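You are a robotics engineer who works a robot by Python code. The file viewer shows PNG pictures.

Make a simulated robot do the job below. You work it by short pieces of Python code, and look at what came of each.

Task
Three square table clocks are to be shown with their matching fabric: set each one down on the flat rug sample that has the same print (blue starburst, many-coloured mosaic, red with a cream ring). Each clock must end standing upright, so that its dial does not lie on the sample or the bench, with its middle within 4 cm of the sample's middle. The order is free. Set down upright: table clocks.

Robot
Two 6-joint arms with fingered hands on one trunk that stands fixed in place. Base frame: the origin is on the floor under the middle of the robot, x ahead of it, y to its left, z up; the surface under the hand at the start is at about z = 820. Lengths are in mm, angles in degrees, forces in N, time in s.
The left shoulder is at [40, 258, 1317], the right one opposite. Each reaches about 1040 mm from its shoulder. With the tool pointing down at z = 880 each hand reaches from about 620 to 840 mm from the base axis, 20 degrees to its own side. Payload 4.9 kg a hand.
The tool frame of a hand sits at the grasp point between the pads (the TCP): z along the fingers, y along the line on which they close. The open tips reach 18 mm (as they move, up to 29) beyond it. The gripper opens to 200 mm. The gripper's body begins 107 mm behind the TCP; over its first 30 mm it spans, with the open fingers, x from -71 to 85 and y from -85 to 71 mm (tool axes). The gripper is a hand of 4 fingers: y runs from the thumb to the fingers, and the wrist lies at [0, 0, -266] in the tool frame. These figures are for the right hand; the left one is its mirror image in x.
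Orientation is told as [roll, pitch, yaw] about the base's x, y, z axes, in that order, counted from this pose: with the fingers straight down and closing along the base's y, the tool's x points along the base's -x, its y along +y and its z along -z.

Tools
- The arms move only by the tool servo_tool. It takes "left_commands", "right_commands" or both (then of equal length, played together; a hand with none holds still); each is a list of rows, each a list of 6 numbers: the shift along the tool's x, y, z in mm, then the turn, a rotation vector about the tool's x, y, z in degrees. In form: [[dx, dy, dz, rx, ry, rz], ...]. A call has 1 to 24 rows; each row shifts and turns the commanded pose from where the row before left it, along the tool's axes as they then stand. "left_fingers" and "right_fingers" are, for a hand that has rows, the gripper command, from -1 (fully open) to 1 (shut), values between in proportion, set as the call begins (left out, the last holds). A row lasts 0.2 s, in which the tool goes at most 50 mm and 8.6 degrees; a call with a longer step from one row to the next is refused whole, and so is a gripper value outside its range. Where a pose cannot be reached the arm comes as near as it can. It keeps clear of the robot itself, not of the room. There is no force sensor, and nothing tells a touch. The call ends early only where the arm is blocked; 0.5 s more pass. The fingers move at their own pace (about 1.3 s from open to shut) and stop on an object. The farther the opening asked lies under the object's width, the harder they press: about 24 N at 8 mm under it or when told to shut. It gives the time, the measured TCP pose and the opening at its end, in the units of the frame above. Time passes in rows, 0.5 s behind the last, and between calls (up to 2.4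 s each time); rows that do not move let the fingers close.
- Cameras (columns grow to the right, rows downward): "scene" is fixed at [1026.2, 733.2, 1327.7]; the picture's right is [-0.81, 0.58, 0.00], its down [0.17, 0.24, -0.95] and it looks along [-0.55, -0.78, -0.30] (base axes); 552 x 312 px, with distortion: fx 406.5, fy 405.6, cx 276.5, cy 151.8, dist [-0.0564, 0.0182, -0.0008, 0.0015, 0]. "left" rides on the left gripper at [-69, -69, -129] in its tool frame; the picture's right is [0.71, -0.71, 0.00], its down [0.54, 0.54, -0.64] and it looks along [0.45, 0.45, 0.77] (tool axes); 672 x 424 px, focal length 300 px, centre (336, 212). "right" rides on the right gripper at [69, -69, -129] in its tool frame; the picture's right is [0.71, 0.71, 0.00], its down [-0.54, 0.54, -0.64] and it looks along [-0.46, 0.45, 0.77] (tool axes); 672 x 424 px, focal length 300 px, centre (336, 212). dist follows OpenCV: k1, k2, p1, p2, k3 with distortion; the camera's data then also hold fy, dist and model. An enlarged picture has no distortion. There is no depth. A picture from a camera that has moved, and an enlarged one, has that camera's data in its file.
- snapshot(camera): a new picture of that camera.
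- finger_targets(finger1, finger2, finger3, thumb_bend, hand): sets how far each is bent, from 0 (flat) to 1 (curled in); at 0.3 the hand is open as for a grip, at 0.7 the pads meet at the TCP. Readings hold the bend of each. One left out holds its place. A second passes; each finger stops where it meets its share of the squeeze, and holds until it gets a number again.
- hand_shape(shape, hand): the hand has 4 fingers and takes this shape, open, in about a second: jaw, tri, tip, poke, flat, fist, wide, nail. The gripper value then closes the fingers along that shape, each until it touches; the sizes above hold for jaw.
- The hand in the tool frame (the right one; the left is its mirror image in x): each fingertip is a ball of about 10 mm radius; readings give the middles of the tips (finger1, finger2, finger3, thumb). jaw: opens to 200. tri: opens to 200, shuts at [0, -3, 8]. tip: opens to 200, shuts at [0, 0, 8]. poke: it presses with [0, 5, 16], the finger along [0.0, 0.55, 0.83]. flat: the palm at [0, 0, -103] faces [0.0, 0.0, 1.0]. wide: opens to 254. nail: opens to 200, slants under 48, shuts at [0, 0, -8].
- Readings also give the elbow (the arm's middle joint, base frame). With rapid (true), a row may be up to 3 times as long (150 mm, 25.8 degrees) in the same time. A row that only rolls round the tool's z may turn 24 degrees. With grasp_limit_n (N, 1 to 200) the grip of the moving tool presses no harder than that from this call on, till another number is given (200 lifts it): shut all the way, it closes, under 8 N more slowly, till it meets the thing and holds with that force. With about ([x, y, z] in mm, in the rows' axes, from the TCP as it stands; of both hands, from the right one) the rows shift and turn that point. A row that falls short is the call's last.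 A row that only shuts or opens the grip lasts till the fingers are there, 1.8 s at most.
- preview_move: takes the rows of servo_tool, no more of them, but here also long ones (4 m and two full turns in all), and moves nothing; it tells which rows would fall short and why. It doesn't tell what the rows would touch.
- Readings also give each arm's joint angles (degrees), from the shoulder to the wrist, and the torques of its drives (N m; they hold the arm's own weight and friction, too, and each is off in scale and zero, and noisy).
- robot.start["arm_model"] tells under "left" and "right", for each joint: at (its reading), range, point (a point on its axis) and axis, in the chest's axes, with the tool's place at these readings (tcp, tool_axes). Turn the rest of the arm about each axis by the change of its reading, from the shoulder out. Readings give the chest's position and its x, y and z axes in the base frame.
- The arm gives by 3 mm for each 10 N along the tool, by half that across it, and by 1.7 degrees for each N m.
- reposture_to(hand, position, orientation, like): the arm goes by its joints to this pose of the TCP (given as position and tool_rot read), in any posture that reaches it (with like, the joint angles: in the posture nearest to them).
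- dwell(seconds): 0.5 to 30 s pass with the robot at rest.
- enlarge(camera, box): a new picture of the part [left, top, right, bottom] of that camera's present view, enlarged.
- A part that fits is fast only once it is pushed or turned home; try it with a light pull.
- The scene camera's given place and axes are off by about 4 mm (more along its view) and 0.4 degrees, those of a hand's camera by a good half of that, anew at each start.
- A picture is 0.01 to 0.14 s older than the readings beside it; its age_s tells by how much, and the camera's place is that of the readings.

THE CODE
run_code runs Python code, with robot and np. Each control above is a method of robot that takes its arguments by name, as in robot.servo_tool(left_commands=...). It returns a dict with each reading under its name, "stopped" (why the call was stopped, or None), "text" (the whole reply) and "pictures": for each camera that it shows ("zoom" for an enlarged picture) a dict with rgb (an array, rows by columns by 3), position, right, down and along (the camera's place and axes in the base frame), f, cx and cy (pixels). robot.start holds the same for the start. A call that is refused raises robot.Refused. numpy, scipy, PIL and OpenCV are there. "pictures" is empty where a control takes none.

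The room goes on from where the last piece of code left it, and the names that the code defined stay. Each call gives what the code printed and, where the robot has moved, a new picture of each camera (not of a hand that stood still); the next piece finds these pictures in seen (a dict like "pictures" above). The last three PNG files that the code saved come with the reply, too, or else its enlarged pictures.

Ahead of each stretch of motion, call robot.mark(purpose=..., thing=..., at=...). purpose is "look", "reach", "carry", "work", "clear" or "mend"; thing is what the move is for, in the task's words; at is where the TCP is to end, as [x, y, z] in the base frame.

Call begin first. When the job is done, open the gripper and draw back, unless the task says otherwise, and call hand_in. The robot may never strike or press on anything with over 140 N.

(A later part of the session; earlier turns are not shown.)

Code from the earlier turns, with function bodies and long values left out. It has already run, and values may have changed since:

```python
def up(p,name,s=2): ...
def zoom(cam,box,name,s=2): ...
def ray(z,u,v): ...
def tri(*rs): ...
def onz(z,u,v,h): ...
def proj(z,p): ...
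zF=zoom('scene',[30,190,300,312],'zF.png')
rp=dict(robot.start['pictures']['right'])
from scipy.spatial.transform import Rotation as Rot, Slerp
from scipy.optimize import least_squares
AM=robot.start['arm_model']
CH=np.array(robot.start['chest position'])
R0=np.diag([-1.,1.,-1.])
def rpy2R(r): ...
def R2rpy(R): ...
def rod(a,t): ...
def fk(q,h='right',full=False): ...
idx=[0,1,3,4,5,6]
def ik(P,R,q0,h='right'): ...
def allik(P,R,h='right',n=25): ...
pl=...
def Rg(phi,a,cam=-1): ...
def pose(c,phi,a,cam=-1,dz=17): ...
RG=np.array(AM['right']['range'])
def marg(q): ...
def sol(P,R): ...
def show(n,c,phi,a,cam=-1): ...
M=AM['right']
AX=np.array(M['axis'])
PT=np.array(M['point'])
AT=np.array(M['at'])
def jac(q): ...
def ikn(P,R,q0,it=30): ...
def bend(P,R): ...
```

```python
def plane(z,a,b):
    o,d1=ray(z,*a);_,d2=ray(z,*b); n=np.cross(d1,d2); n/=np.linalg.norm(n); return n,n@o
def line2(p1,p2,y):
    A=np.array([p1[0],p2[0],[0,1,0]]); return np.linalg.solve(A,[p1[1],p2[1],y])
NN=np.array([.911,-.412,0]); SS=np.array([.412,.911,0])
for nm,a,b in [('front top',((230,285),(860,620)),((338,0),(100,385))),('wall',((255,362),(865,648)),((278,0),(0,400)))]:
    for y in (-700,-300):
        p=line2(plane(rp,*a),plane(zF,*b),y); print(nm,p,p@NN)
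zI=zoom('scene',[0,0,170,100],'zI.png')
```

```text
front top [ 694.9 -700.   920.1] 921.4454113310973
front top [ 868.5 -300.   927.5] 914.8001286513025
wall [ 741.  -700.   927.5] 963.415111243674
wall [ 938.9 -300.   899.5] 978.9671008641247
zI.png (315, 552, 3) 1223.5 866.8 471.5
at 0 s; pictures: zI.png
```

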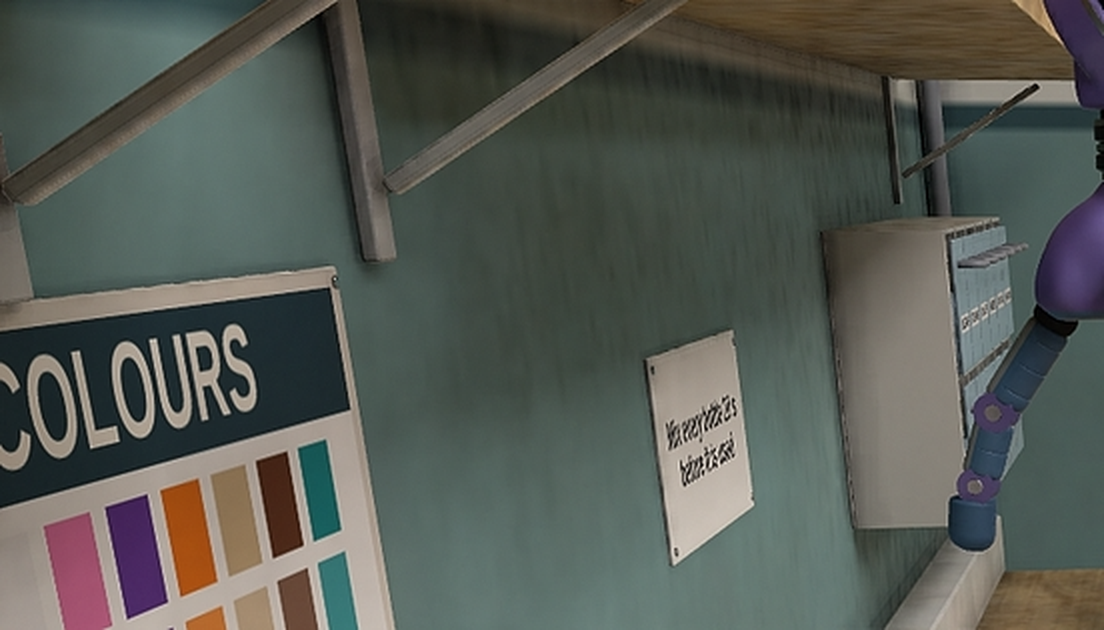

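```python
def onn(z,u,v,n):
    o,d=ray(z,u,v); p=o+d*(n-o@NN)/(d@NN); return p,round(p@SS)
print('foot n',[onz(zF,*p,821)@NN for p in [(390,0),(300,180),(215,350)]],[onz(rp,*p,821)@NN for p in [(255,235),(850,562)]])
print('trunk top',onn(zF,338,0,935),onn(zF,100,385,935),onn(rp,230,285,935),onn(rp,860,620,935))
for n in (970,985):
    print(n,'wall line',onn(zF,278,0,n),onn(zF,0,400,n),onn(rp,255,362,n),onn(rp,865,648,n))
    print('bracket',onn(zI,390,185,n-10),onn(zI,10,190,n-10),'shelf',onn(zI,885,77,n),onn(zI,700,10,n))
def ons(z,u,v,s):
    o,d=ray(z,u,v); p=o+d*(s-o@SS)/(d@SS); return p,round(p@NN)
s1=onn(zI,390,185,968)[1]; print(ons(zI,680,0,s1))
s2=onn(zI,10,190,968)[1]; print(ons(zI,320,0,s2))
print('shelf edge',onz(zI,1015,0,1415)@NN,onz(zI,1062,45,1415)@NN)
```

```text
foot n [np.float64(940.9124481517293), np.float64(936.603299605622), np.float64(934.1322385757202)] [np.float64(952.5593947857728), np.float64(934.9267280993563)]
trunk top (array([ 744.6, -623. ,  900.2]), -261) (array([987.4, -86.1, 897.3]), 328) (array([ 652.4, -826.9,  905.1]), -485) (array([ 919.8, -235.6,  905.1]), 164)
970 wall line (array([ 794.5, -597.5,  916.9]), -217) (array([1028.3,  -80.7,  906.8]), 350) (array([ 698.6, -809.6,  924.6]), -450) (array([ 972.6, -203.7,  905.1]), 215)
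bracket (array([ 872. , -402. , 1325.3]), -7) (array([1004.7, -108.5, 1324.7]), 315) shelf (array([  207.7, -1895.1,  1425.4]), -1641) (array([  583.4, -1064.3,  1433.6]), -729)
985 wall line (array([ 784.2, -656.7,  898.7]), -275) (array([1028.4, -116.9,  888.1]), 317) (array([ 711. , -818.7,  910.3]), -453) (array([ 996.1, -188.2,  890. ]), 239)
bracket (array([ 864.9, -454. , 1325.1]), -57) (array([1003.7, -147.1, 1324.6]), 279) shelf (array([  171.3, -2012.1,  1429.8]), -1762) (array([  563.7, -1144.3,  1438.4]), -810)
(array([ 759.2, -380.6, 1396.9]), 848)
(array([ 924.2,  -93.1, 1375.4]), 880)
shelf edge 736.4527382092288 741.5660146293791
at 0 s; pictures: none, as the robot has not moved
```

```python
def box(c,az,hx,hy,z0,z1): return dict(c=np.array([c[0],c[1],(z0+z1)/2]),az=az,h=np.array([hx,hy,(z1-z0)/2]))
def nsbox(n0,n1,s0,s1,z0,z1):
    c=NN*(n0+n1)/2+SS*(s0+s1)/2; return box(c,-24.3,(n1-n0)/2,(s1-s0)/2,z0,z1)
def clock(c,az,z0=821): return box(c,az,16,70,z0,z0+140)
def sd(b,p):
    a=np.radians(b['az']); d=p-b['c']; l=np.c_[d[:,0]*np.cos(a)+d[:,1]*np.sin(a),-d[:,0]*np.sin(a)+d[:,1]*np.cos(a),d[:,2]]
    q=np.abs(l)-b['h']; return np.linalg.norm(np.maximum(q,0),axis=1)+np.minimum(q.max(1),0)
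OBS={'bench':nsbox(258,980,-2400,900,780,821),'trunk':nsbox(935,985,-2400,900,821,903),'wall':nsbox(978,1100,-2400,900,0,2500),
 'shelf':nsbox(735,985,-1800,900,1420,1460),'brk1':nsbox(900,985,-70,5,1300,1420),'brk2':nsbox(820,985,-70,5,1355,1420),
 'mach':nsbox(440,705,-640,-405,821,900),'cover':nsbox(465,660,-640,-420,821,1078),
 'mug1':box((779,-58),0,45,45,821,918),'mug2':box((642,2),-24,45,45,821,918),'mug2h':box((590,28),-24,30,10,821,910),'mug3':box((692,117),-24,45,45,821,918),'mug3h':box((640,143),-24,30,10,821,910),
 'lever':nsbox(430,510,370,560,821,1095),'press':nsbox(430,820,420,800,821,1000),
 'red':clock((484.5,-377),25.7),'mos':clock((353,-326),132),'blu':clock((389,63),105.8)}
def handpts(P,R,r):
    L=[];N=[]
    for nm,u in (('f1',(1,0)),('f2',(0,1)),('f3',(-1,0)),('th',(0,-1))):
        rr=r[nm] if isinstance(r,dict) else r
        zt=-105+np.sqrt(124**2-(rr-58)**2)
        for t in np.linspace(0,1,8):
            ra=58+(rr-58)*t+9*np.sin(np.pi*t); L.append([u[0]*ra,u[1]*ra,-105+(zt+105)*t,11 if t==1 else 13]);N.append(nm)
    for a in np.arange(0,360,45): L.append([45*np.cos(np.radians(a)),45*np.sin(np.radians(a)),-132,30]);N.append('body')
    L+=[[69,-69,-135,27],[0,0,-190,45],[0,0,-255,70]];N+=['cam','flange','wrist']
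    L=np.array(L,float); return P+L[:,:3]@R.T,L[:,3],N
def armpts(q):
    _,_,_,ps,ax=jac(q); S,E,W=ps[1],ps[2],ps[4]; A=ps[3]
    pts=[S+(E-S)*t for t in np.linspace(0,1,8)]+[E+(A-E)*t for t in (.33,.66,1)]+[A+(W-A)*t for t in np.linspace(.15,1,7)]
    return np.array(pts),np.full(len(pts),58.),['arm']*len(pts)
def clear(q,r,skip=(),held=None):
    P,R=jac(q)[:2]; p1,r1,n1=handpts(P,R,r); p2,r2,n2=armpts(q)
    p=np.r_[p1,p2];rr=np.r_[r1,r2];n=n1+n2
    if held is not None:
        p=np.r_[p,P+held@R.T];rr=np.r_[rr,np.zeros(len(held))];n=n+['held']*len(held)
    out={}
    for k,b in OBS.items():
        if k in skip: continue
        d=sd(b,p)-rr; i=d.argmin(); out[k]=(round(d[i]),n[i])
    return out
def report(qs,r,skip=(),held=None,lim=70):
    best={}
    for i,q in enumerate(qs):
        for k,v in clear(q,r,skip,held).items():
            if k not in best or v[0]<best[k][0]: best[k]=(*v,i)
    print('  clear',{k:v for k,v in best.items() if v[0]<lim})
    qs=np.array(qs); print('  qmin',qs.min(0),'qmax',qs.max(0),'margin',np.min([marg(q) for q in qs],0), 'maxstep',np.abs(np.diff(qs,axis=0)).max(0) if len(qs)>1 else '')
q0=np.array(robot.start['right_joint angles'])
for a in (10,12,15):
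    P,R=pose((484.5,-377,935),25.7,a); qg,e=ikn(P,R,[4.5,45,0,121,101,-133,-42]); print(a,qg,e)
    for up_ in (60,110):
        qp,e=ikn(P+[0,0,up_],R,qg); print('   up',up_,qp,e)
    qp,e=ikn(P-110*R[:,2],R,qg); print('   back',qp,e)
    qs=[q0+(qp-q0)*t for t in np.linspace(0,1,11)]
    report(qs,110); report([qg],92)
print([ (jac(q)[0].round(),jac(q)[1][:,2].round(2)) for q in qs])
```

```text
10 [   4.8   45.8    0.   121.1  102.  -133.6  -42. ] 0.024059101259004362
   up 60 [  11.1   49.5    0.   122.9  115.9 -143.3  -30.8] 6.590098015746786e-05
   up 110 [  17.8   50.4    0.   123.3  131.9 -157.   -16.8] 0.0018174077554990503
   back [  12.5   62.2    0.   125.6  123.  -135.1  -30.8] 0.02736660230985376
  clear {'shelf': (-11, 'wrist', 0), 'cover': (8, 'th', 3)}
  qmin [  -9.4   62.2    0.    98.8  123.  -135.1  -30.8] qmax [ 12.5 118.9   0.  125.6 144.3 -91.2 -24.3] margin [ 56.6  28.1  18.4  19.7  28.9 141.2] maxstep [2.2 5.7 0.  2.7 2.1 4.4 0.7]
  clear {'cover': (27, 'arm', 0), 'red': (8, 'th', 0), 'mos': (14, 'f2', 0)}
  qmin [   4.8   45.8    0.   121.1  102.  -133.6  -42. ] qmax [   4.8   45.8    0.   121.1  102.  -133.6  -42. ] margin [ 70.8  68.8  22.9  62.   30.4 130. ] maxstep 
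12 [   2.4   49.9    0.   122.2   99.3 -124.8  -45.9] 0.0057814774155187446
   up 60 [   8.5   54.6    0.   124.1  111.1 -131.7  -37.3] 0.00012201739007725859
   up 110 [  15.2   55.8    0.   124.5  122.9 -141.5  -28. ] 3.294091363035391e-05
   back [   5.9   76.9    0.   127.2  116.6 -110.7  -42.9] 0.0004507098735448814
  clear {'shelf': (-11, 'wrist', 0), 'cover': (16, 'th', 2)}
  qmin [  -9.4   76.9    0.    98.8  116.6 -110.7  -42.9] qmax [  5.9 118.9   0.  127.2 144.3 -91.2 -24.3] margin [ 56.6  28.1  16.8  19.7  53.3 129.1] maxstep [1.5 4.2 0.  2.8 2.8 1.9 1.9]
  clear {'cover': (24, 'arm', 0), 'red': (8, 'th', 0), 'mos': (13, 'f2', 0)}
  qmin [   2.4   49.9    0.   122.2   99.3 -124.8  -45.9] qmax [   2.4   49.9    0.   122.2   99.3 -124.8  -45.9] margin [ 68.4  72.9  21.8  64.7  39.2 126.1] maxstep 
15 [  -1.7   57.2    0.   123.7   96.1 -111.   -50.7] 0.0044926303687255285
   up 60 [   3.7   64.2    0.   125.7  106.1 -113.7  -45.1] 0.00010629323709636727
   up 110 [  10.2   66.5    0.   126.2  115.1 -120.1  -39.7] 0.01232368113731486
   back [  2.6  82.9   0.  129.4 110.2 -96.8 -49.1] 28.431133710565046
  clear {'shelf': (-11, 'wrist', 0), 'cover': (19, 'th', 2)}
  qmin [ -9.4  82.9   0.   98.8 110.2 -96.8 -49.1] qmax [  2.6 118.9   0.  129.4 144.3 -91.2 -24.3] margin [ 56.6  28.1  14.6  19.7  67.2 122.9] maxstep [1.2 3.6 0.  3.1 3.4 0.6 2.5]
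  clear {'cover': (32, 'arm', 0), 'red': (8, 'th', 0), 'mos': (12, 'f2', 0)}
  qmin [  -1.7   57.2    0.   123.7   96.1 -111.   -50.7] qmax [  -1.7   57.2    0.   123.7   96.1 -111.   -50.7] margin [ 64.3  80.2  20.3  67.9  53.  121.3] maxstep 
[(array([ 492., -560., 1145.]), array([ 0., -0., -1.])), (array([ 484., -549., 1127.]), array([-0.,  0., -1.])), (array([ 477., -536., 1110.]), array([ 0.,  0., -1.])), (array([ 472., -520., 1096.]), array([ 0.,  0., -1.])), (array([ 469., -503., 1083.]), array([ 0.,  0., -1.])), (array([ 467., -485., 1073.]), array([ 0.1,  0. , -1. ])), (array([ 466., -465., 1065.]), array([ 0.1,  0. , -1. ])), (array([ 466., -444., 1060.]), array([ 0.1,  0.1, -1. ])), (array([ 468., -422., 1057.]), array([ 0.2,  0.1, -1. ])), (array([ 470., -399., 1057.]), array([ 0.2,  0.1, -1. ])), (array([ 472., -376., 1060.]), array([ 0.3,  0.1, -1. ]))]
at 0 s; pictures: none, as the robot has not moved
```

```python
zJ=zoom('right',[160,0,320,80],'zJ.png')
zK=zoom('scene',[170,80,275,175],'zK.png')
```

```text
zJ.png (424, 672, 3) 1258.6 739.2 890.4
zK.png (315, 552, 3) 1335.9 454.6 237.6
at 0 s; pictures: zJ.png, zK.png
```

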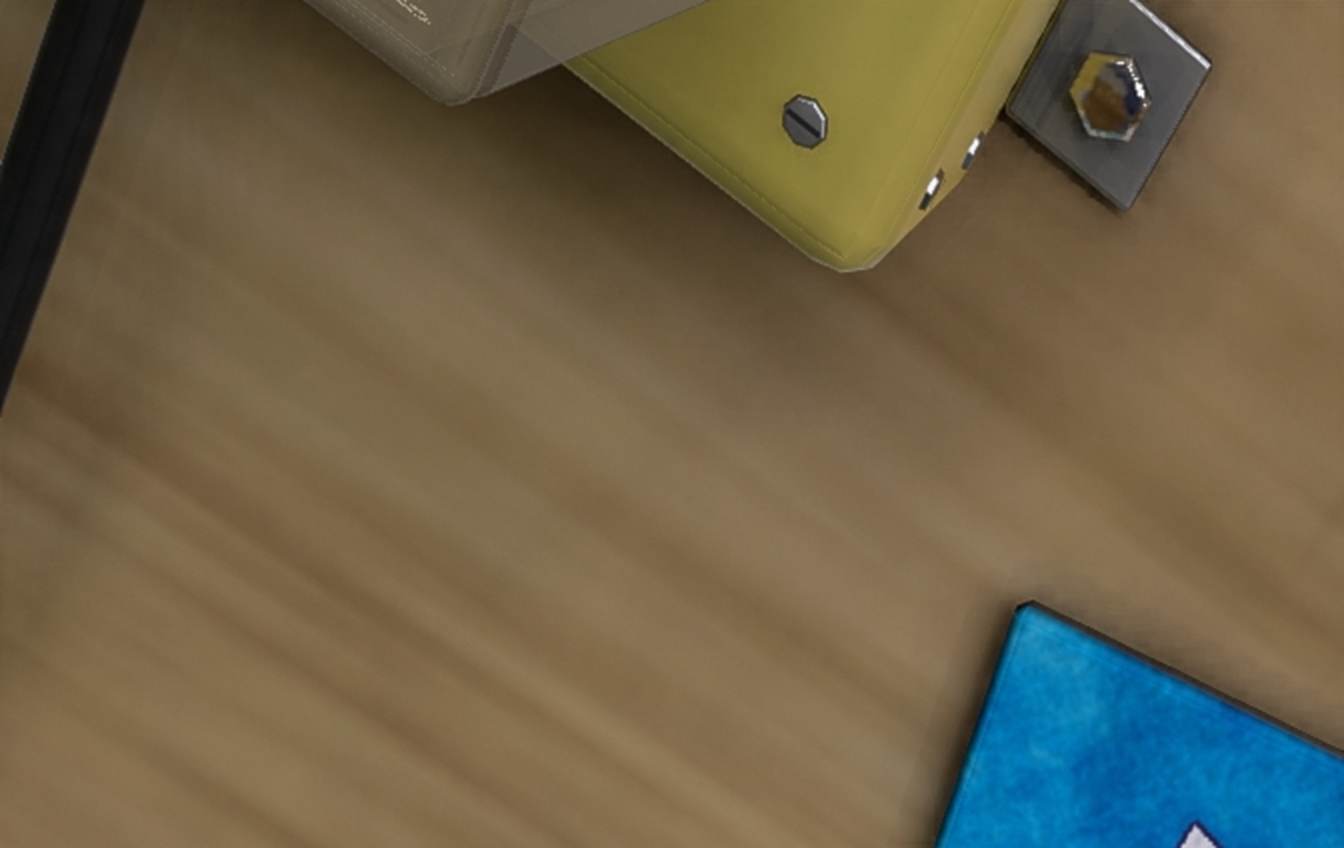

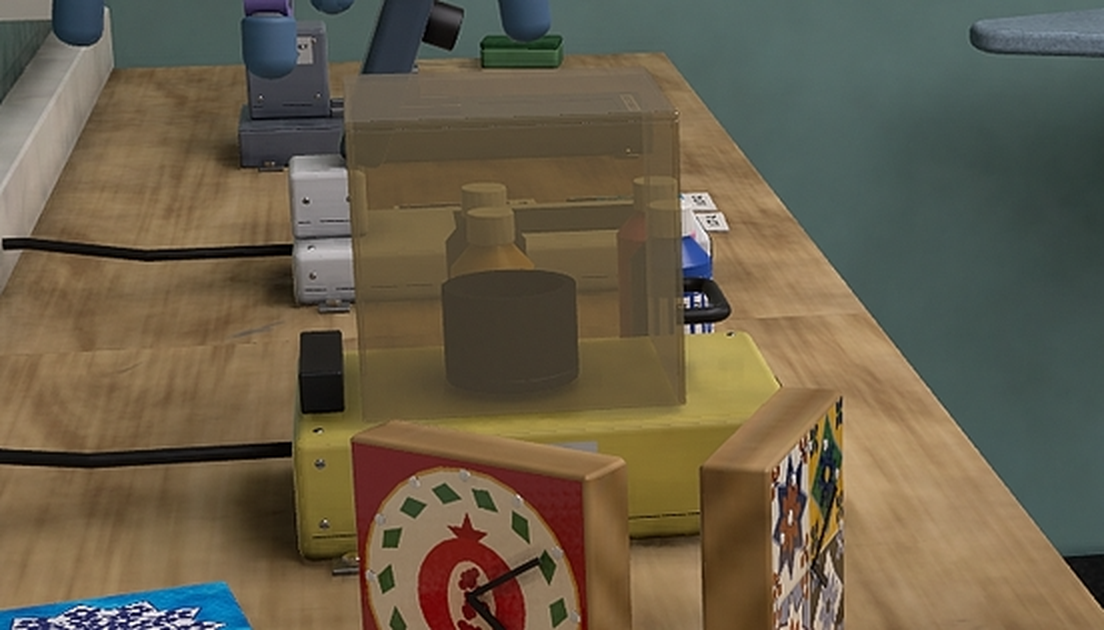

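```python
p,e=tri(ray(zJ,455,100),ray(zK,347,122)); print('cover corner',p,e,p@NN,p@SS)
p2,e=tri(ray(zJ,805,122),ray(zK,319,431)); print('screw',p2,e,p2@NN,p2@SS)
print(ons(zK,680,112,p@SS), onz(zK,655,72,p[2]), onz(zK,352,75,p[2]))
print(ons(zK,727,300,p@SS-80), ons(zK,790,400,p2@SS))
```

```text
cover corner [ 431.7 -643.7 1074.7] [3.0, 3.0] 658.5278293789639 -408.5554811534883
screw [ 456.5 -654.4  898.3] [3.4, 3.4] 685.5208518423746 -408.0886646398541
(array([ 261. , -566.5, 1073.3]), 471) [ 202.8 -694.4 1074.7] [ 359.4 -791.2 1074.7]
(array([ 196.7, -625.3,  943.6]), 437) (array([ 206.2, -541.2,  901.1]), 411)
at 0 s; pictures: none, as the robot has not moved
```

```python
OBS['cover']=nsbox(468,662,-580,-405,821,1078); OBS['mach']=nsbox(400,702,-600,-392,821,902)
for a in (6,9,12,15,18):
    P,R=pose((484.5,-377,935),25.7,a); qg,e=ikn(P,R,[4.5,45,0,121,101,-133,-42]); print('tilt',a,qg,round(e,1),{k:v for k,v in clear(qg,92).items() if v[0]<60})
P,R=pose((484.5,-377,935),25.7,15); qg,e=ikn(P,R,[4.5,45,0,121,101,-133,-42])
for off in ([0,0,110],[0,0,140],[0,0,170],[10,10,150]):
    qp,e=ikn(P+off,R,qg); print(off,qp,round(e,1))
    qs=[q0+(qp-q0)*t for t in np.linspace(0,1,21)]
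    report(qs[1:],110)
    print('  ',[jac(q)[0].round().tolist() for q in qs[::4]])
```

```text
tilt 6 [   8.9   38.8    0.   118.7  110.2 -152.3  -31.2] 0.0 {'cover': (35, 'arm'), 'red': (8, 'f2'), 'mos': (15, 'f2')}
tilt 9 [   5.9   43.9    0.   120.5  103.6 -138.1  -39.8] 0.0 {'cover': (22, 'arm'), 'red': (8, 'f2'), 'mos': (14, 'f2')}
tilt 12 [   2.4   49.9    0.   122.2   99.3 -124.8  -45.9] 0.0 {'cover': (20, 'arm'), 'red': (8, 'th'), 'mos': (13, 'f2')}
tilt 15 [  -1.7   57.2    0.   123.7   96.1 -111.   -50.7] 0.0 {'cover': (30, 'arm'), 'red': (8, 'th'), 'mos': (12, 'f2')}
tilt 18 [ -7.   66.6   0.  125.1  93.4 -95.1 -54.8] 0.0 {'cover': (52, 'arm'), 'red': (8, 'th'), 'mos': (11, 'f2')}
[0, 0, 110] [  10.2   66.5    0.   126.2  115.1 -120.1  -39.7] 0.0
  clear {'shelf': (-2, 'wrist', 0), 'cover': (-2, 'th', 4)}
  qmin [  -8.4   66.5    0.   100.2  115.1 -120.1  -39.7] qmax [ 10.2 116.3   0.  126.2 142.8 -92.6 -25.1] margin [ 57.6  30.7  17.8  21.2  43.9 132.3] maxstep [1.  2.6 0.  1.4 1.5 1.4 0.8]
   [[492.0, -560.0, 1145.0], [468.0, -539.0, 1107.0], [456.0, -508.0, 1077.0], [456.0, -469.0, 1058.0], [465.0, -426.0, 1052.0], [481.0, -379.0, 1061.0]]
[0, 0, 140] [  15.1   65.5    0.   126.   121.4 -127.3  -34.7] 0.0
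  clear {'shelf': (-3, 'wrist', 0), 'cover': (3, 'th', 5)}
  qmin [  -8.2   65.5    0.   100.2  121.4 -127.3  -34.7] qmax [ 15.1 116.2   0.  126.  143.2 -93.  -24.8] margin [ 57.8  30.8  18.   20.8  36.7 137.3] maxstep [1.2 2.7 0.  1.4 1.1 1.8 0.5]
   [[492.0, -560.0, 1145.0], [466.0, -537.0, 1114.0], [454.0, -505.0, 1090.0], [454.0, -467.0, 1077.0], [464.0, -424.0, 1077.0], [481.0, -379.0, 1091.0]]
[0, 0, 170] [  20.7   63.     0.   125.4  129.3 -137.5  -27.3] 0.0
  clear {'shelf': (-3, 'wrist', 0), 'cover': (9, 'th', 5)}
  qmin [  -7.9   63.     0.   100.1  129.3 -137.5  -27.3] qmax [ 20.7 116.1   0.  125.4 143.6 -93.5 -24.4] margin [ 58.1  30.9  18.6  20.4  26.5 144.7] maxstep [1.5 2.8 0.  1.3 0.7 2.3 0.1]
   [[492.0, -560.0, 1145.0], [463.0, -535.0, 1120.0], [449.0, -502.0, 1103.0], [449.0, -464.0, 1095.0], [461.0, -422.0, 1101.0], [481.0, -379.0, 1121.0]]
[10, 10, 150] [  20.9   54.6    0.   124.9  128.9 -146.8  -22.2] 0.0
  clear {'shelf': (-2, 'wrist', 0), 'cover': (-2, 'th', 5)}
  qmin [  -7.9   54.6    0.   100.1  128.9 -146.8  -24.2] qmax [ 20.9 115.7   0.  124.9 143.5 -94.  -22.2] margin [ 58.1  31.3  19.1  20.5  17.2 147.8] maxstep [1.5 3.2 0.  1.3 0.8 2.8 0.1]
   [[492.0, -560.0, 1145.0], [457.0, -536.0, 1112.0], [442.0, -502.0, 1088.0], [445.0, -462.0, 1076.0], [463.0, -417.0, 1079.0], [491.0, -369.0, 1101.0]]
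at 0 s; pictures: none, as the robot has not moved
```

```python
from scipy.interpolate import PchipInterpolator, CubicSpline
from scipy.spatial.transform import RotationSpline
def path(ways,vmax=40,wmax=7.5,nmin=3,ease=(True,True)):
    # ways: list of (P,R); smooth curve through them, eased at the ends
    Ps=np.array([w[0] for w in ways]); Rs=Rot.from_matrix([w[1] for w in ways])
    d=[max(np.linalg.norm(Ps[i+1]-Ps[i])/vmax,np.degrees((Rs[i+1]*Rs[i].inv()).magnitude())/wmax,.3) for i in range(len(ways)-1)]
    u=np.r_[0,np.cumsum(d)]; fp=PchipInterpolator(u,Ps)
    rv=[np.zeros(3)]
    ud=np.linspace(0,u[-1],400)
    qs=Rs.as_quat()
    for i in range(1,len(qs)):
        if qs[i]@qs[i-1]<0: qs[i]*=-1
    fq=CubicSpline(u,qs,bc_type='natural') if len(u)>2 else PchipInterpolator(u,qs)
    fr=lambda x:Rot.from_quat(fq(x))
    pd=fp(ud); rd=fr(ud)
    c=np.maximum(np.linalg.norm(np.diff(pd,axis=0),axis=1)/vmax,np.degrees((rd[1:]*rd[:-1].inv()).magnitude())/wmax); L=np.r_[0,np.cumsum(c)]
    n=nmin
    while True:
        w=np.ones(n)
        for j,k in enumerate((.3,.65)):
            if ease[0] and j<n: w[j]=min(w[j],k)
        for j,k in enumerate((.2,.45,.75)):
            if ease[1] and j<n: w[-1-j]=min(w[-1-j],k)
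        if w.sum()>=L[-1]: break
        n+=1
    s=np.cumsum(w)/w.sum()*L[-1]; uu=np.interp(s,L,ud)
    return [(fp(x),fr(x).as_matrix()) for x in uu]
def torows(cur,ps):
    rows=[];P,R=cur
    for p,r in ps:
        rows.append([float(v) for v in np.r_[R.T@(p-P),Rot.from_matrix(R.T@r).as_rotvec(degrees=True)]]); P,R=p,r
    return rows
def sim(ps,q,r,skip=(),held=None,name='',lim=60):
    qs=[];em=0
    for P,R in ps:
        q,e=ikn(P,R,q); qs.append(q); em=max(em,e)
    print(name,len(ps),'rows, ik err %.1f'%em); report(qs,r,skip,held,lim); return qs
def heldpts(P,R,b):
    a=np.radians(b['az']); Rz=Rot.from_euler('z',a).as_matrix()
    g=np.array([[x,y,z] for x in (-1,1) for y in np.linspace(-1,1,5) for z in (-1,0,1)])*b['h']
    return (b['c']+g@Rz.T-P)@R
def shift(w,d): return (w[0]+np.array(d,float),w[1])
def back(w,d): return (w[0]-d*w[1][:,2],w[1])
S0=(np.array(robot.start['right_position']),rpy2R(robot.start['right_tool_rot']))
TR=17
gR=pose((484.5,-377,936),25.7,TR)
via=pose((482,-440,1100),8,11)
qs=sim(path([S0,shift(pose((490,-495,1120),-10,5),[0,0,0]),via]),q0,100,name='in')
qv=qs[-1]; print(qv)
pre=shift(gR,[0,0,105]); qg,_=ikn(*gR,[-2,57,0,123,96,-111,-50]); qp,e=ikn(*pre,qg); print(qp,e)
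qs=[qv+(qp-qv)*t for t in np.linspace(0,1,11)]; report(qs,93); print([jac(q)[0].round().tolist() for q in qs[::2]])
qs=sim(path([pre,gR]),qp,93,name='down')
hR=heldpts(*gR,OBS['red'])
pR=pose((651.5,-407,943),66,TR)
qs=sim(path([gR,shift(gR,[6,0,28]),pose((570,-392,985),45,TR),shift(pR,[-5,0,25]),pR]),qs[-1],78,skip=('red',),held=hR,name='carry red')
print([ (clear(q,78)['cover'][0]) for q in qs]); qRp=qs[-1]
```

```text
in 9 rows, ik err 0.0
  clear {'shelf': (-7, 'wrist', 0), 'cover': (45, 'th', 0)}
  qmin [ -9.2 104.5   0.   99.8 124.8 -90.4 -41.3] qmax [  1.7 119.2   0.  121.1 143.9 -83.6 -25.7] margin [ 56.8  27.8  22.9  20.1  73.6 130.7] maxstep [2.  3.9 0.  3.6 3.7 2.  3.4]
[  1.7 104.5   0.  121.1 124.8 -87.9 -41.3]
[   3.9   78.7    0.   127.3  110.9 -100.2  -47.7] 0.0018491177737699506
  clear {}
  qmin [   1.7   78.7    0.   121.1  110.9 -100.2  -47.7] qmax [  3.9 104.5   0.  127.3 124.8 -87.9 -41.3] margin [ 67.7  42.5  16.7  39.2  63.8 124.3] maxstep [0.2 2.6 0.  0.6 1.4 1.2 0.6]
[[479.0, -440.0, 1117.0], [477.0, -431.0, 1102.0], [476.0, -420.0, 1088.0], [477.0, -407.0, 1076.0], [478.0, -394.0, 1066.0], [480.0, -379.0, 1057.0]]
down 6 rows, ik err 0.0
  clear {'cover': (43, 'arm', 5), 'red': (9, 'f2', 4), 'mos': (11, 'f2', 4)}
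  qmin [  -5.    63.3    0.   124.7   94.4 -100.8  -53.4] qmax [  2.7  78.3   0.  127.3 109.4 -98.3 -48.4] margin [ 61.   68.7  16.7  54.6  63.2 118.6] maxstep [2.6 4.9 0.  0.8 4.9 1.  1.3]
carry red 10 rows, ik err 0.0
  clear {'bench': (7, 'held', 9), 'cover': (5, 'arm', 3), 'mos': (23, 'f2', 0)}
  qmin [  -3.9   28.7    0.    81.1   96.1 -146.9  -99.1] qmax [  35.1   64.5    0.   125.1  109.1 -101.4  -51.1] margin [62.1 51.7 18.9 54.9 17.1 72.9] maxstep [ 9.2 10.8  0.   8.1  4.3 15.   8.9]
[50, 48, 11, 5, 7, 23, 40, 59, 62, 63]
at 0 s; pictures: none, as the robot has not moved
```

```python
def evalpath(ways,q,r,skip,held,nob=('bench',)):
    ps=path(ways,vmax=45,wmax=8,ease=(False,False)); mc=999;mm=999;who=None
    for P,R in ps:
        q,e=ikn(P,R,q,12)
        if e>1: return -99,-99,len(ps),None,q
        c=clear(q,r,tuple(skip)+nob,held); k=min(c,key=lambda k:c[k][0])
        if c[k][0]<mc: mc=c[k][0];who=(k,c[k][1])
        mm=min(mm,marg(q).min())
    return mc,mm,len(ps),who,q
import itertools,time
t0=time.time()
for TR in (10,14,18):
    gR=pose((484.5,-377,936),25.7,TR); qg,_=ikn(*gR,[-2,57,0,123,96,-111,-50]); hR=heldpts(*gR,OBS['red'])
    for azp in (30,66):
        pR=pose((651.5,-407,943),azp,TR); res=[]
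        for y,az,z in itertools.product((-385,-360,-335),(5,20,35),(960,985)):
            r=evalpath([gR,shift(gR,[8,4,18]),pose((565,y,z),az,TR),shift(pR,[-5,3,18]),pR],qg,78,('red','mos'),hR)
            res.append((min(r[0],r[1]*3),y,az,z,r[:4]))
        res.sort(key=lambda x:-x[0]); print(TR,azp,res[:2])
print(time.time()-t0)
```

```text
10 30 [(np.float64(24.504021310379528), -385, 35, 960, (28, np.float64(8.168007103459843), 5, ('cover', 'arm'))), (np.float64(24.49787023631552), -385, 20, 960, (30, np.float64(8.165956745438507), 5, ('cover', 'arm')))]
10 66 [(np.float64(17.002763846411995), -385, 20, 960, (32, np.float64(5.667587948803998), 9, ('cover', 'arm'))), (np.float64(14.85463680614805), -385, 35, 960, (29, np.float64(4.95154560204935), 7, ('cover', 'arm')))]
14 30 [(23, -335, 20, 960, (23, np.float64(9.726052928681526), 6, ('cover', 'arm'))), (22, -360, 5, 960, (22, np.float64(12.253313516902182), 7, ('cover', 'arm')))]
14 66 [(27, -335, 20, 960, (27, np.float64(10.653832225047182), 9, ('cover', 'arm'))), (25, -335, 35, 960, (25, np.float64(10.562860592849859), 7, ('cover', 'arm')))]
18 30 [(25, -360, 5, 985, (25, np.float64(18.77625119271167), 7, ('cover', 'arm'))), (25, -335, 20, 985, (25, np.float64(16.378508592887243), 6, ('cover', 'arm')))]
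18 66 [(23, -360, 5, 985, (23, np.float64(17.571443307964557), 12, ('cover', 'arm'))), (23, -360, 20, 985, (23, np.float64(19.725649711697912), 9, ('cover', 'arm')))]
2.7387535572052
at 0 s; pictures: none, as the robot has not moved
```

```python
OBS0=dict(OBS)
OBS['red']=clock((651.5,-407),66,828)
t0=time.time()
for TM in (15,20,25):
    gM=pose((353,-326,936),132,TM); qg,e=ikn(*gM,[-1,52,0,124,137,-148,-127]); hM=heldpts(*gM,OBS['mos'])
    print('TM',TM,qg,{k:v for k,v in clear(qg,92).items() if v[0]<60})
    for up_ in (40,70,100):
        print('   back',up_,ikn(*back(gM,up_),qg)[0][[1,3,4,5]],'up',ikn(*shift(gM,[0,0,up_]),qg)[0][[1,3,4,5]])
    pM=pose((806,-265,943),50,TM); res=[]
    for (x1,y1,a1),(y2,a2),z in itertools.product(((400,-320,105),(430,-300,85),(410,-290,95),(440,-270,70),(400,-270,85)),((-230,30),(-260,30),(-230,50),(-260,50),(-200,30)),(955,975)):
        r=evalpath([gM,shift(pose((356,-326,948),130,TM),[0,0,0]),pose((x1,y1,z),a1,TM),pose((610,y2,z),a2,TM),shift(pM,[-25,3,16]),pM],qg,78,('mos',),hM)
        res.append((round(min(r[0],r[1]*4)),(x1,y1,a1),(y2,a2),z,r[:4]))
    res.sort(key=lambda x:-x[0]); print(*res[:3],sep='\n')
print(time.time()-t0)
```

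```text
TM 15 [  -2.3   52.8    0.   128.   132.5 -146.3 -126. ] {'cover': (38, 'arm'), 'mos': (8, 'th')}
   back 40 [  57.6  128.   140.3 -147.2] up [  57.6  129.6  140.3 -146.9]
   back 70 [  60.   127.5  147.2 -150.2] up [  60.3  130.3  147.  -149. ]
   back 100 [  61.   126.6  156.8 -157.1] up [  61.6  130.6  155.9 -154.2]
(-27, (400, -320, 105), (-260, 30), 955, (15, np.float64(-6.831401578419587), 19, ('red', 'th')))
(-28, (430, -300, 85), (-260, 30), 955, (18, np.float64(-7.034295918566329), 19, ('red', 'th')))
(-308, (410, -290, 95), (-260, 30), 955, (19, np.float64(-76.9287807793931), 19, ('trunk', 'held')))
TM 20 [  -1.1   52.4    0.   124.2  138.1 -147.8 -126.3] {'cover': (27, 'arm'), 'mos': (8, 'f2')}
   back 40 [  56.5  123.6  146.1 -150.2] up [  57.   125.8  145.5 -148.5]
   back 70 [  58.3  122.8  153.8 -154.7] up [  59.6  126.6  151.9 -150.5]
   back 100 [  59.   121.6  165.2 -164. ] up [  61.   127.   160.2 -155.1]
(19, (400, -320, 105), (-230, 30), 955, (19, np.float64(9.372997033419495), 19, ('trunk', 'held')))
(19, (400, -320, 105), (-260, 30), 975, (19, np.float64(9.102560808042512), 19, ('trunk', 'held')))
(19, (400, -320, 105), (-230, 50), 955, (19, np.float64(6.3425306252542555), 16, ('trunk', 'held')))
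TM 25 [   0.1   51.3    0.   120.3  144.5 -151.4 -124.9] {'cover': (16, 'arm'), 'mos': (8, 'f2')}
   back 40 [  54.6  119.2  153.6 -155.8] up [  55.5  122.   151.9 -152.3]
   back 70 [  55.9  117.9  163.3 -162.9] up [  58.   122.9  158.3 -154.3]
   back 100 [  56.8  116.4  189.7 -187.1] up [  59.6  123.4  166.5 -158.8]
(19, (400, -320, 105), (-230, 30), 955, (19, np.float64(17.647541426594174), 19, ('trunk', 'held')))
(19, (400, -320, 105), (-230, 30), 975, (19, np.float64(16.852226217865763), 19, ('trunk', 'held')))
(19, (400, -320, 105), (-260, 30), 975, (19, np.float64(17.51202804332273), 19, ('trunk', 'held')))
8.32522439956665
at 0 s; pictures: none, as the robot has not moved
```

```python
OBS['mos']=clock((803,-263),50,828)
for TB in (62,65,68):
    gB=pose((389,63,936),105.8,TB); qg,e=ikn(*gB,[0,-15,0,109,122,-157,-103]); print(TB,qg,e,{k:v for k,v in clear(qg,92).items() if v[0]<60})
    print('   back',[ikn(*back(gB,d),qg)[0][[1,3,4,5]] for d in (50,100)],'up',[ikn(*shift(gB,[0,0,d]),qg)[0][[1,3,4,5]] for d in (20,50)])
    r=robot.preview_move(right_commands=torows(S0,[gB])); print(r['text'][:600])
TB=65; gB=pose((389,63,936),105.8,TB); qg,e=ikn(*gB,[0,-15,0,109,122,-157,-103]); hB=heldpts(*gB,OBS['blu'])
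pB=pose((619,-576,943),-38,TB)
for ways in ([gB,pose((395,52,955),104,TB),pose((490,-110,1040),55,TB),pose((570,-330,1110),0,TB),pose((605,-555,1040),-35,TB),shift(pB,[0,0,25]),pB],
             [gB,pose((395,52,955),104,TB),pose((470,-100,975),60,TB),pose((480,-300,975),0,TB),pose((500,-470,975),-35,TB),shift(pB,[-15,10,20]),pB]):
    qs=sim(path(ways),qg,78,skip=('blu',),held=hB,name='blue')
```

```text
62 [   0.2  -17.9    0.   110.8  125.4 -166.1  -95. ] 0.0009406773438226546 {'bench': (24, 'f1'), 'blu': (8, 'f2')}
   back [array([  -8.6,  112. ,  133.8, -162.7]), array([   1. ,  112.2,  138.6, -155.7])] up [array([ -18.8,  112.7,  133.7, -174.3]), array([ -20. ,  115.2,  153.5, -192.9])]
right hand would fall short: row 1 (row 1: the arm can't take that pose from this posture; short by 568.0 mm and 126.0 degrees; no clear posture reaches the last pose from here; it does with the tool turned by [29.0, 8.0, 0.0] degrees about the base axes)
right fingertips at the last pose, as now bent (base frame): [[405.0, 6.0, 844.0], [287.0, 26.0, 940.0], [378.0, 105.0, 1036.0], [497.0, 85.0, 940.0]]
65 [   0.   -15.9    0.   109.4  123.1 -158.4 -101.6] 0.00017688759734036164 {'bench': (22, 'f1'), 'blu': (8, 'f2')}
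   back [array([  -6.7,  110.3,  131.1, -154.9]), array([   2.8,  110.3,  136.8, -149.3])] up [array([ -16.7,  111.4,  129.2, -164.7]), array([ -17.9,  114. ,  142.4, -177.7])]
right hand would fall short: row 1 (row 1: the arm can't take that pose from this posture; short by 569.0 mm and 126.0 degrees; no clear posture reaches the last pose from here; it does with the tool turned by [29.0, 8.0, 0.0] degrees about the base axes)
right fingertips at the last pose, as now bent (base frame): [[404.0, 11.0, 841.0], [287.0, 26.0, 939.0], [379.0, 99.0, 1038.0], [498.0, 85.0, 939.0]]
68 [  -0.2  -14.1    0.   107.9  122.7 -153.  -106.2] 0.007915466670050194 {'bench': (20, 'f1'), 'blu': (8, 'f2')}
   back [array([  -5. ,  108.5,  130.3, -149.4]), array([   4.2,  108.2,  136.4, -144.6])] up [array([ -14.8,  109.9,  126.9, -157.3]), array([ -16. ,  112.8,  135.1, -165.5])]
right hand would fall short: row 1 (row 1: the arm can't take that pose from this posture; short by 578.0 mm and 128.0 degrees; no clear posture reaches the last pose from here; it does with the tool turned by [14.0, 4.0, 0.0] degrees about the base axes)
right fingertips at the last pose, as now bent (base frame): [[403.0, 16.0, 838.0], [287.0, 25.0, 939.0], [381.0, 94.0, 1040.0], [498.0, 85.0, 939.0]]
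blue 26 rows, ik err 35.0
  clear {'bench': (7, 'held', 25), 'red': (6, 'held', 18)}
  qmin [ -59.   -15.     0.   110.7   12.2 -158.1 -109.4] qmax [  0.9 140.2   0.  145.9 124.3 -32.6  90.3] margin [ 7.   6.8 -1.9 39.7  5.9 62.6] maxstep [ 9.  28.1  0.   5.3 39.3 14.8 56.7]
blue 27 rows, ik err 0.0
  clear {'bench': (7, 'held', 26), 'cover': (41, 'arm', 24), 'red': (28, 'f2', 20)}
  qmin [ -41.6  -15.1    0.   110.7   -5.2 -158.4 -117.9] qmax [  0.6  55.5   0.  145.6 124.4 -30.9   7.4] margin [24.4  7.9 -1.6 39.6  5.6 54.1] maxstep [ 5.2  7.8  0.   5.9 22.7 16.7 24.8]
at 0 s; pictures: scene
```

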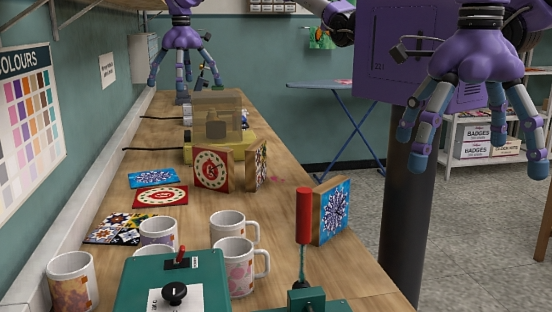

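```python
SL=(np.array(robot.start['left_position']),rpy2R(robot.start['left_tool_rot']))
def reach(w,cur=None,hand='right'):
    cur=cur or (S0 if hand=='right' else SL)
    r=robot.preview_move(**{hand+'_commands':torows(cur,[w])}); t=r['text'].split('\n')[0]
    return ('no clear posture' not in t), t
t0=time.time()
for TB in (80,82,85,90,95,100):
    out=[]
    for dy in (-10,-5,0,5,10,20):
        g=pose((389,63+dy,930),105.8,TB); out.append(int(reach(g)[0]))
    q,_=ikn(*pose((389,63,930),105.8,TB),[0,-15,0,109,122,-157,-103])
    print(TB,out,q,jac(q)[3][4])
print(reach(pose((389,63,930),105.8,90))[1])
print(time.time()-t0)
for a in (35,40,45,50,55,60):
    print('left',a,[reach(pose((389,63,936),-74.2,a,c),hand='left')[1][:230] for c in (-1,)])
```

```text
80 [1, 1, 1, 0, 0, 0] [  -0.9   -9.1    0.   100.1  126.7 -139.3 -120.2] [ 464.8 -204.9  979. ]
82 [1, 1, 1, 0, 0, 0] [  -0.9   -8.6    0.    98.8  127.9 -138.1 -121.8] [ 465.3 -206.4  969.2]
85 [1, 1, 1, 1, 0, 0] [  -0.9   -8.     0.    96.8  129.9 -136.6 -124. ] [ 465.7 -208.   954.5]
90 [1, 1, 1, 1, 1, 0] [  -0.8   -7.3    0.    93.2  133.6 -134.9 -127.3] [ 466.  -209.   929.9]
95 [1, 1, 1, 1, 1, 0] [  -0.6   -7.     0.    89.4  137.6 -134.1 -130.1] [ 465.7 -208.   905.3]
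100 [1, 1, 1, 1, 1, 0] [  -0.2   -7.     0.    85.4  141.9 -134.2 -132.4] [ 464.8 -204.9  880.8]
right hand would fall short: row 1 (row 1: the arm can't take that pose from this posture; short by 598.0 mm and 137.0 degrees; another posture of the arm reaches the last pose)
7.3806939125061035
left 35 ['left hand would fall short: row 1 (row 1: joint 2 at its end (1 is at the shoulder); short by 187.0 mm and 38.0 degrees; no clear posture reaches the last pose from here; it does with the tool turned by [-14.0, -4.0, 0.0] degrees ']
left 40 ['left hand would fall short: row 1 (row 1: joint 2 at its end (1 is at the shoulder); short by 149.0 mm and 31.0 degrees; no clear posture reaches the last pose from here; it does with the tool turned by [-8.0, -11.0, 7.0] degrees ']
left 45 ['left hand would fall short: row 1 (row 1: joint 2, 3 at its end (1 is at the shoulder); short by 114.0 mm and 24.0 degrees; another posture of the arm reaches the last pose)']
left 50 ['left hand would fall short: row 1 (row 1: joint 3 at its end (1 is at the shoulder); short by 117.0 mm and 26.0 degrees; another posture of the arm reaches the last pose)']
left 55 ["left hand would fall short: row 1 (row 1: the arm can't take that pose from this posture; short by 256.0 mm and 59.0 degrees; another posture of the arm reaches the last pose)"]
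left 60 ["left hand would fall short: row 1 (row 1: the arm can't take that pose from this posture; short by 281.0 mm and 68.0 degrees; another posture of the arm reaches the last pose)"]
at 0 s; pictures: scene
```

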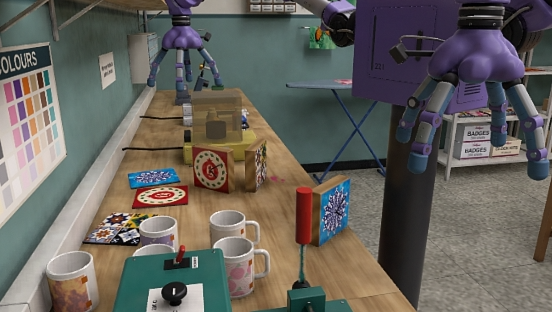

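```python
TR=16
gR=pose((484.5,-377,936),25.7,TR)
via=pose((482,-440,1100),8,11)
pre=shift(gR,[0,0,100]); qp,e=ikn(*pre,[3.9,72,0,127,111,-105,-47]); print(qp,e)
def state(r): return (np.array(r['right_position']),rpy2R(r['right_tool_rot']))
def brief(r): print('t',r['t'],'stopped',r['stopped'],'pos',r['right_position'],'rot',r['right_tool_rot'],'gap',r['right_finger_gap'],'\n q',r['right_joint angles'],'\n tips',r['right_fingertips'],r['right_bend'],'\n tq',r['right_joint torques'])
ps=path([S0,pose((490,-495,1122),-10,5),via],vmax=45,wmax=8)
rows=torows(S0,ps)
print(robot.preview_move(right_commands=rows)['text'][:300])
robot.mark(purpose='reach',thing='red table clock with a cream ring',at=[float(v) for v in gR[0].round()])
r=robot.servo_tool(right_commands=rows,right_fingers=-0.65); brief(r)
if r['stopped'] is None:
    r=robot.reposture_to(hand='right',position=[float(v) for v in pre[0]],orientation=[float(v) for v in R2rpy(pre[1])],like=[float(v) for v in qp]); brief(r); print(r['text'][:300])
```

```text
[   6.5   71.4    0.   126.8  111.6 -110.2  -44.2] 0.013025481910614442
every row is in reach
right fingertips at the last pose, as now bent (base frame): [[374.0, -455.0, 1088.0], [465.0, -333.0, 1109.0], [586.0, -426.0, 1130.0], [495.0, -549.0, 1109.0]]
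t 2.1 stopped None pos [478.9, -441.3, 1115.9] rot [0.2, -10.9, 8.1] gap 161.5 
 q [1.7, 104.3, 0.0, 120.9, 124.9, -88.1, -41.5] 
 tips [[91.2, -0.2, 8.0], [0.3, 92.0, 7.9], [-92.2, -1.0, 8.4], [0.0, -92.3, 8.1]] [0.37, 0.37, 0.37, 0.38] 
 tq [11.78, 22.23, -0.51, -3.34, -0.34, 0.16, -0.22]
t 4.6 stopped None pos [480.8, -379.7, 1052.0] rot [-0.1, -15.8, 25.9] gap 161.5 
 q [-9.4, 109.0, 0.0, 126.8, 113.7, -65.1, -59.7] 
 tips [[91.2, -0.2, 8.0], [0.3, 92.0, 7.9], [-92.2, -1.0, 8.4], [0.0, -92.3, 8.1]] [0.37, 0.37, 0.37, 0.38] 
 tq [11.34, 21.02, 0.03, -1.43, -0.44, 0.33, -0.17]
t: 4.6
left_position: [443.7, 406.0, 1146.0]
left_tool_rot: [0.0, 0.0, 0.0]
left_finger_gap: 199.8
left_shape: jaw
left_bend: [0.3, 0.3, 0.3, 0.3]
left_fingertips: [[-110.6, 0.4, 8.4], [-0.7, 109.8, 8.2], [110.7, 0.0, 7.5], [0.4, -110.2, 8.4]]
left_joint angles: [-5.9, 132.5, 0.0, 120.4, -75.7, 76.3
at 5 s; pictures: scene, right
```

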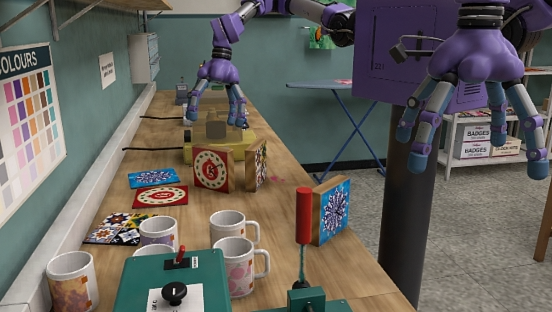

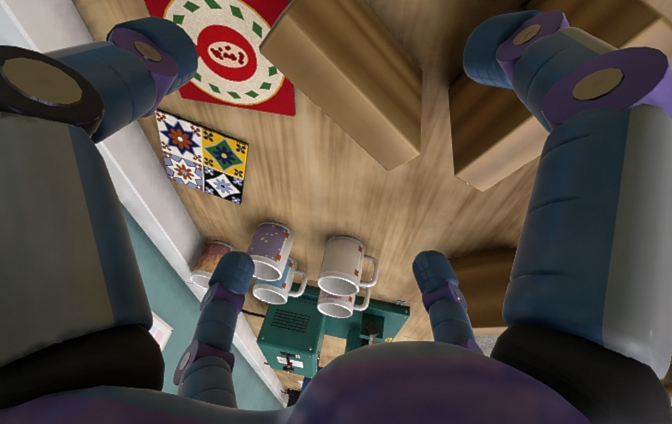

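```python
print(r['text'][300:])
S1=state(r); q1=np.array(r['right_joint angles'])
print(jac(q1)[0])
p1=dict(seen['right']); p1['s']=2; up(p1,'r1.png',2)
zL=zoom('right',[240,0,540,200],'zL.png')
zM=zoom('scene',[170,0,370,140],'zM.png')
```

```text
, -87.0]
left_joint torques: [13.95, 13.01, 1.09, -6.68, 0.03, -0.39, -0.12]
left_elbow: [98.4, 533.1, 1564.6]
right_position: [480.8, -379.7, 1052.0]
right_tool_rot: [-0.1, -15.8, 25.9]
right_finger_gap: 161.5
right_shape: jaw
right_bend: [0.37, 0.37, 0.37, 0.38]
right_fingertips: [[91.2, -0.2, 8.0], [0.3, 92.0, 7.9], [-92.2, -1.0, 8.4], [0.0, -92.3, 8.1]]
right_joint angles: [-9.4, 109.0, 0.0, 126.8, 113.7, -65.1, -59.7]
right_joint torques: [11.34, 21.02, 0.03, -1.43, -0.44, 0.33, -0.17]
right_elbow: [91.3, -609.5, 1430.1]
chest position: [-0.3, -0.1, 1316.8]
chest axes: [[1.0, -0.0001, 0.0001], [0.0001, 1.0, 0.0002], [-0.0001, -0.0002, 1.0]]
[ 480.2 -378.7 1052.5]
zL.png (424, 672, 3) 635.3 221.5 449.4
zM.png (315, 552, 3) 900.8 291.0 340.6
at 5 s; pictures: r1.png, zL.png, zM.png
```

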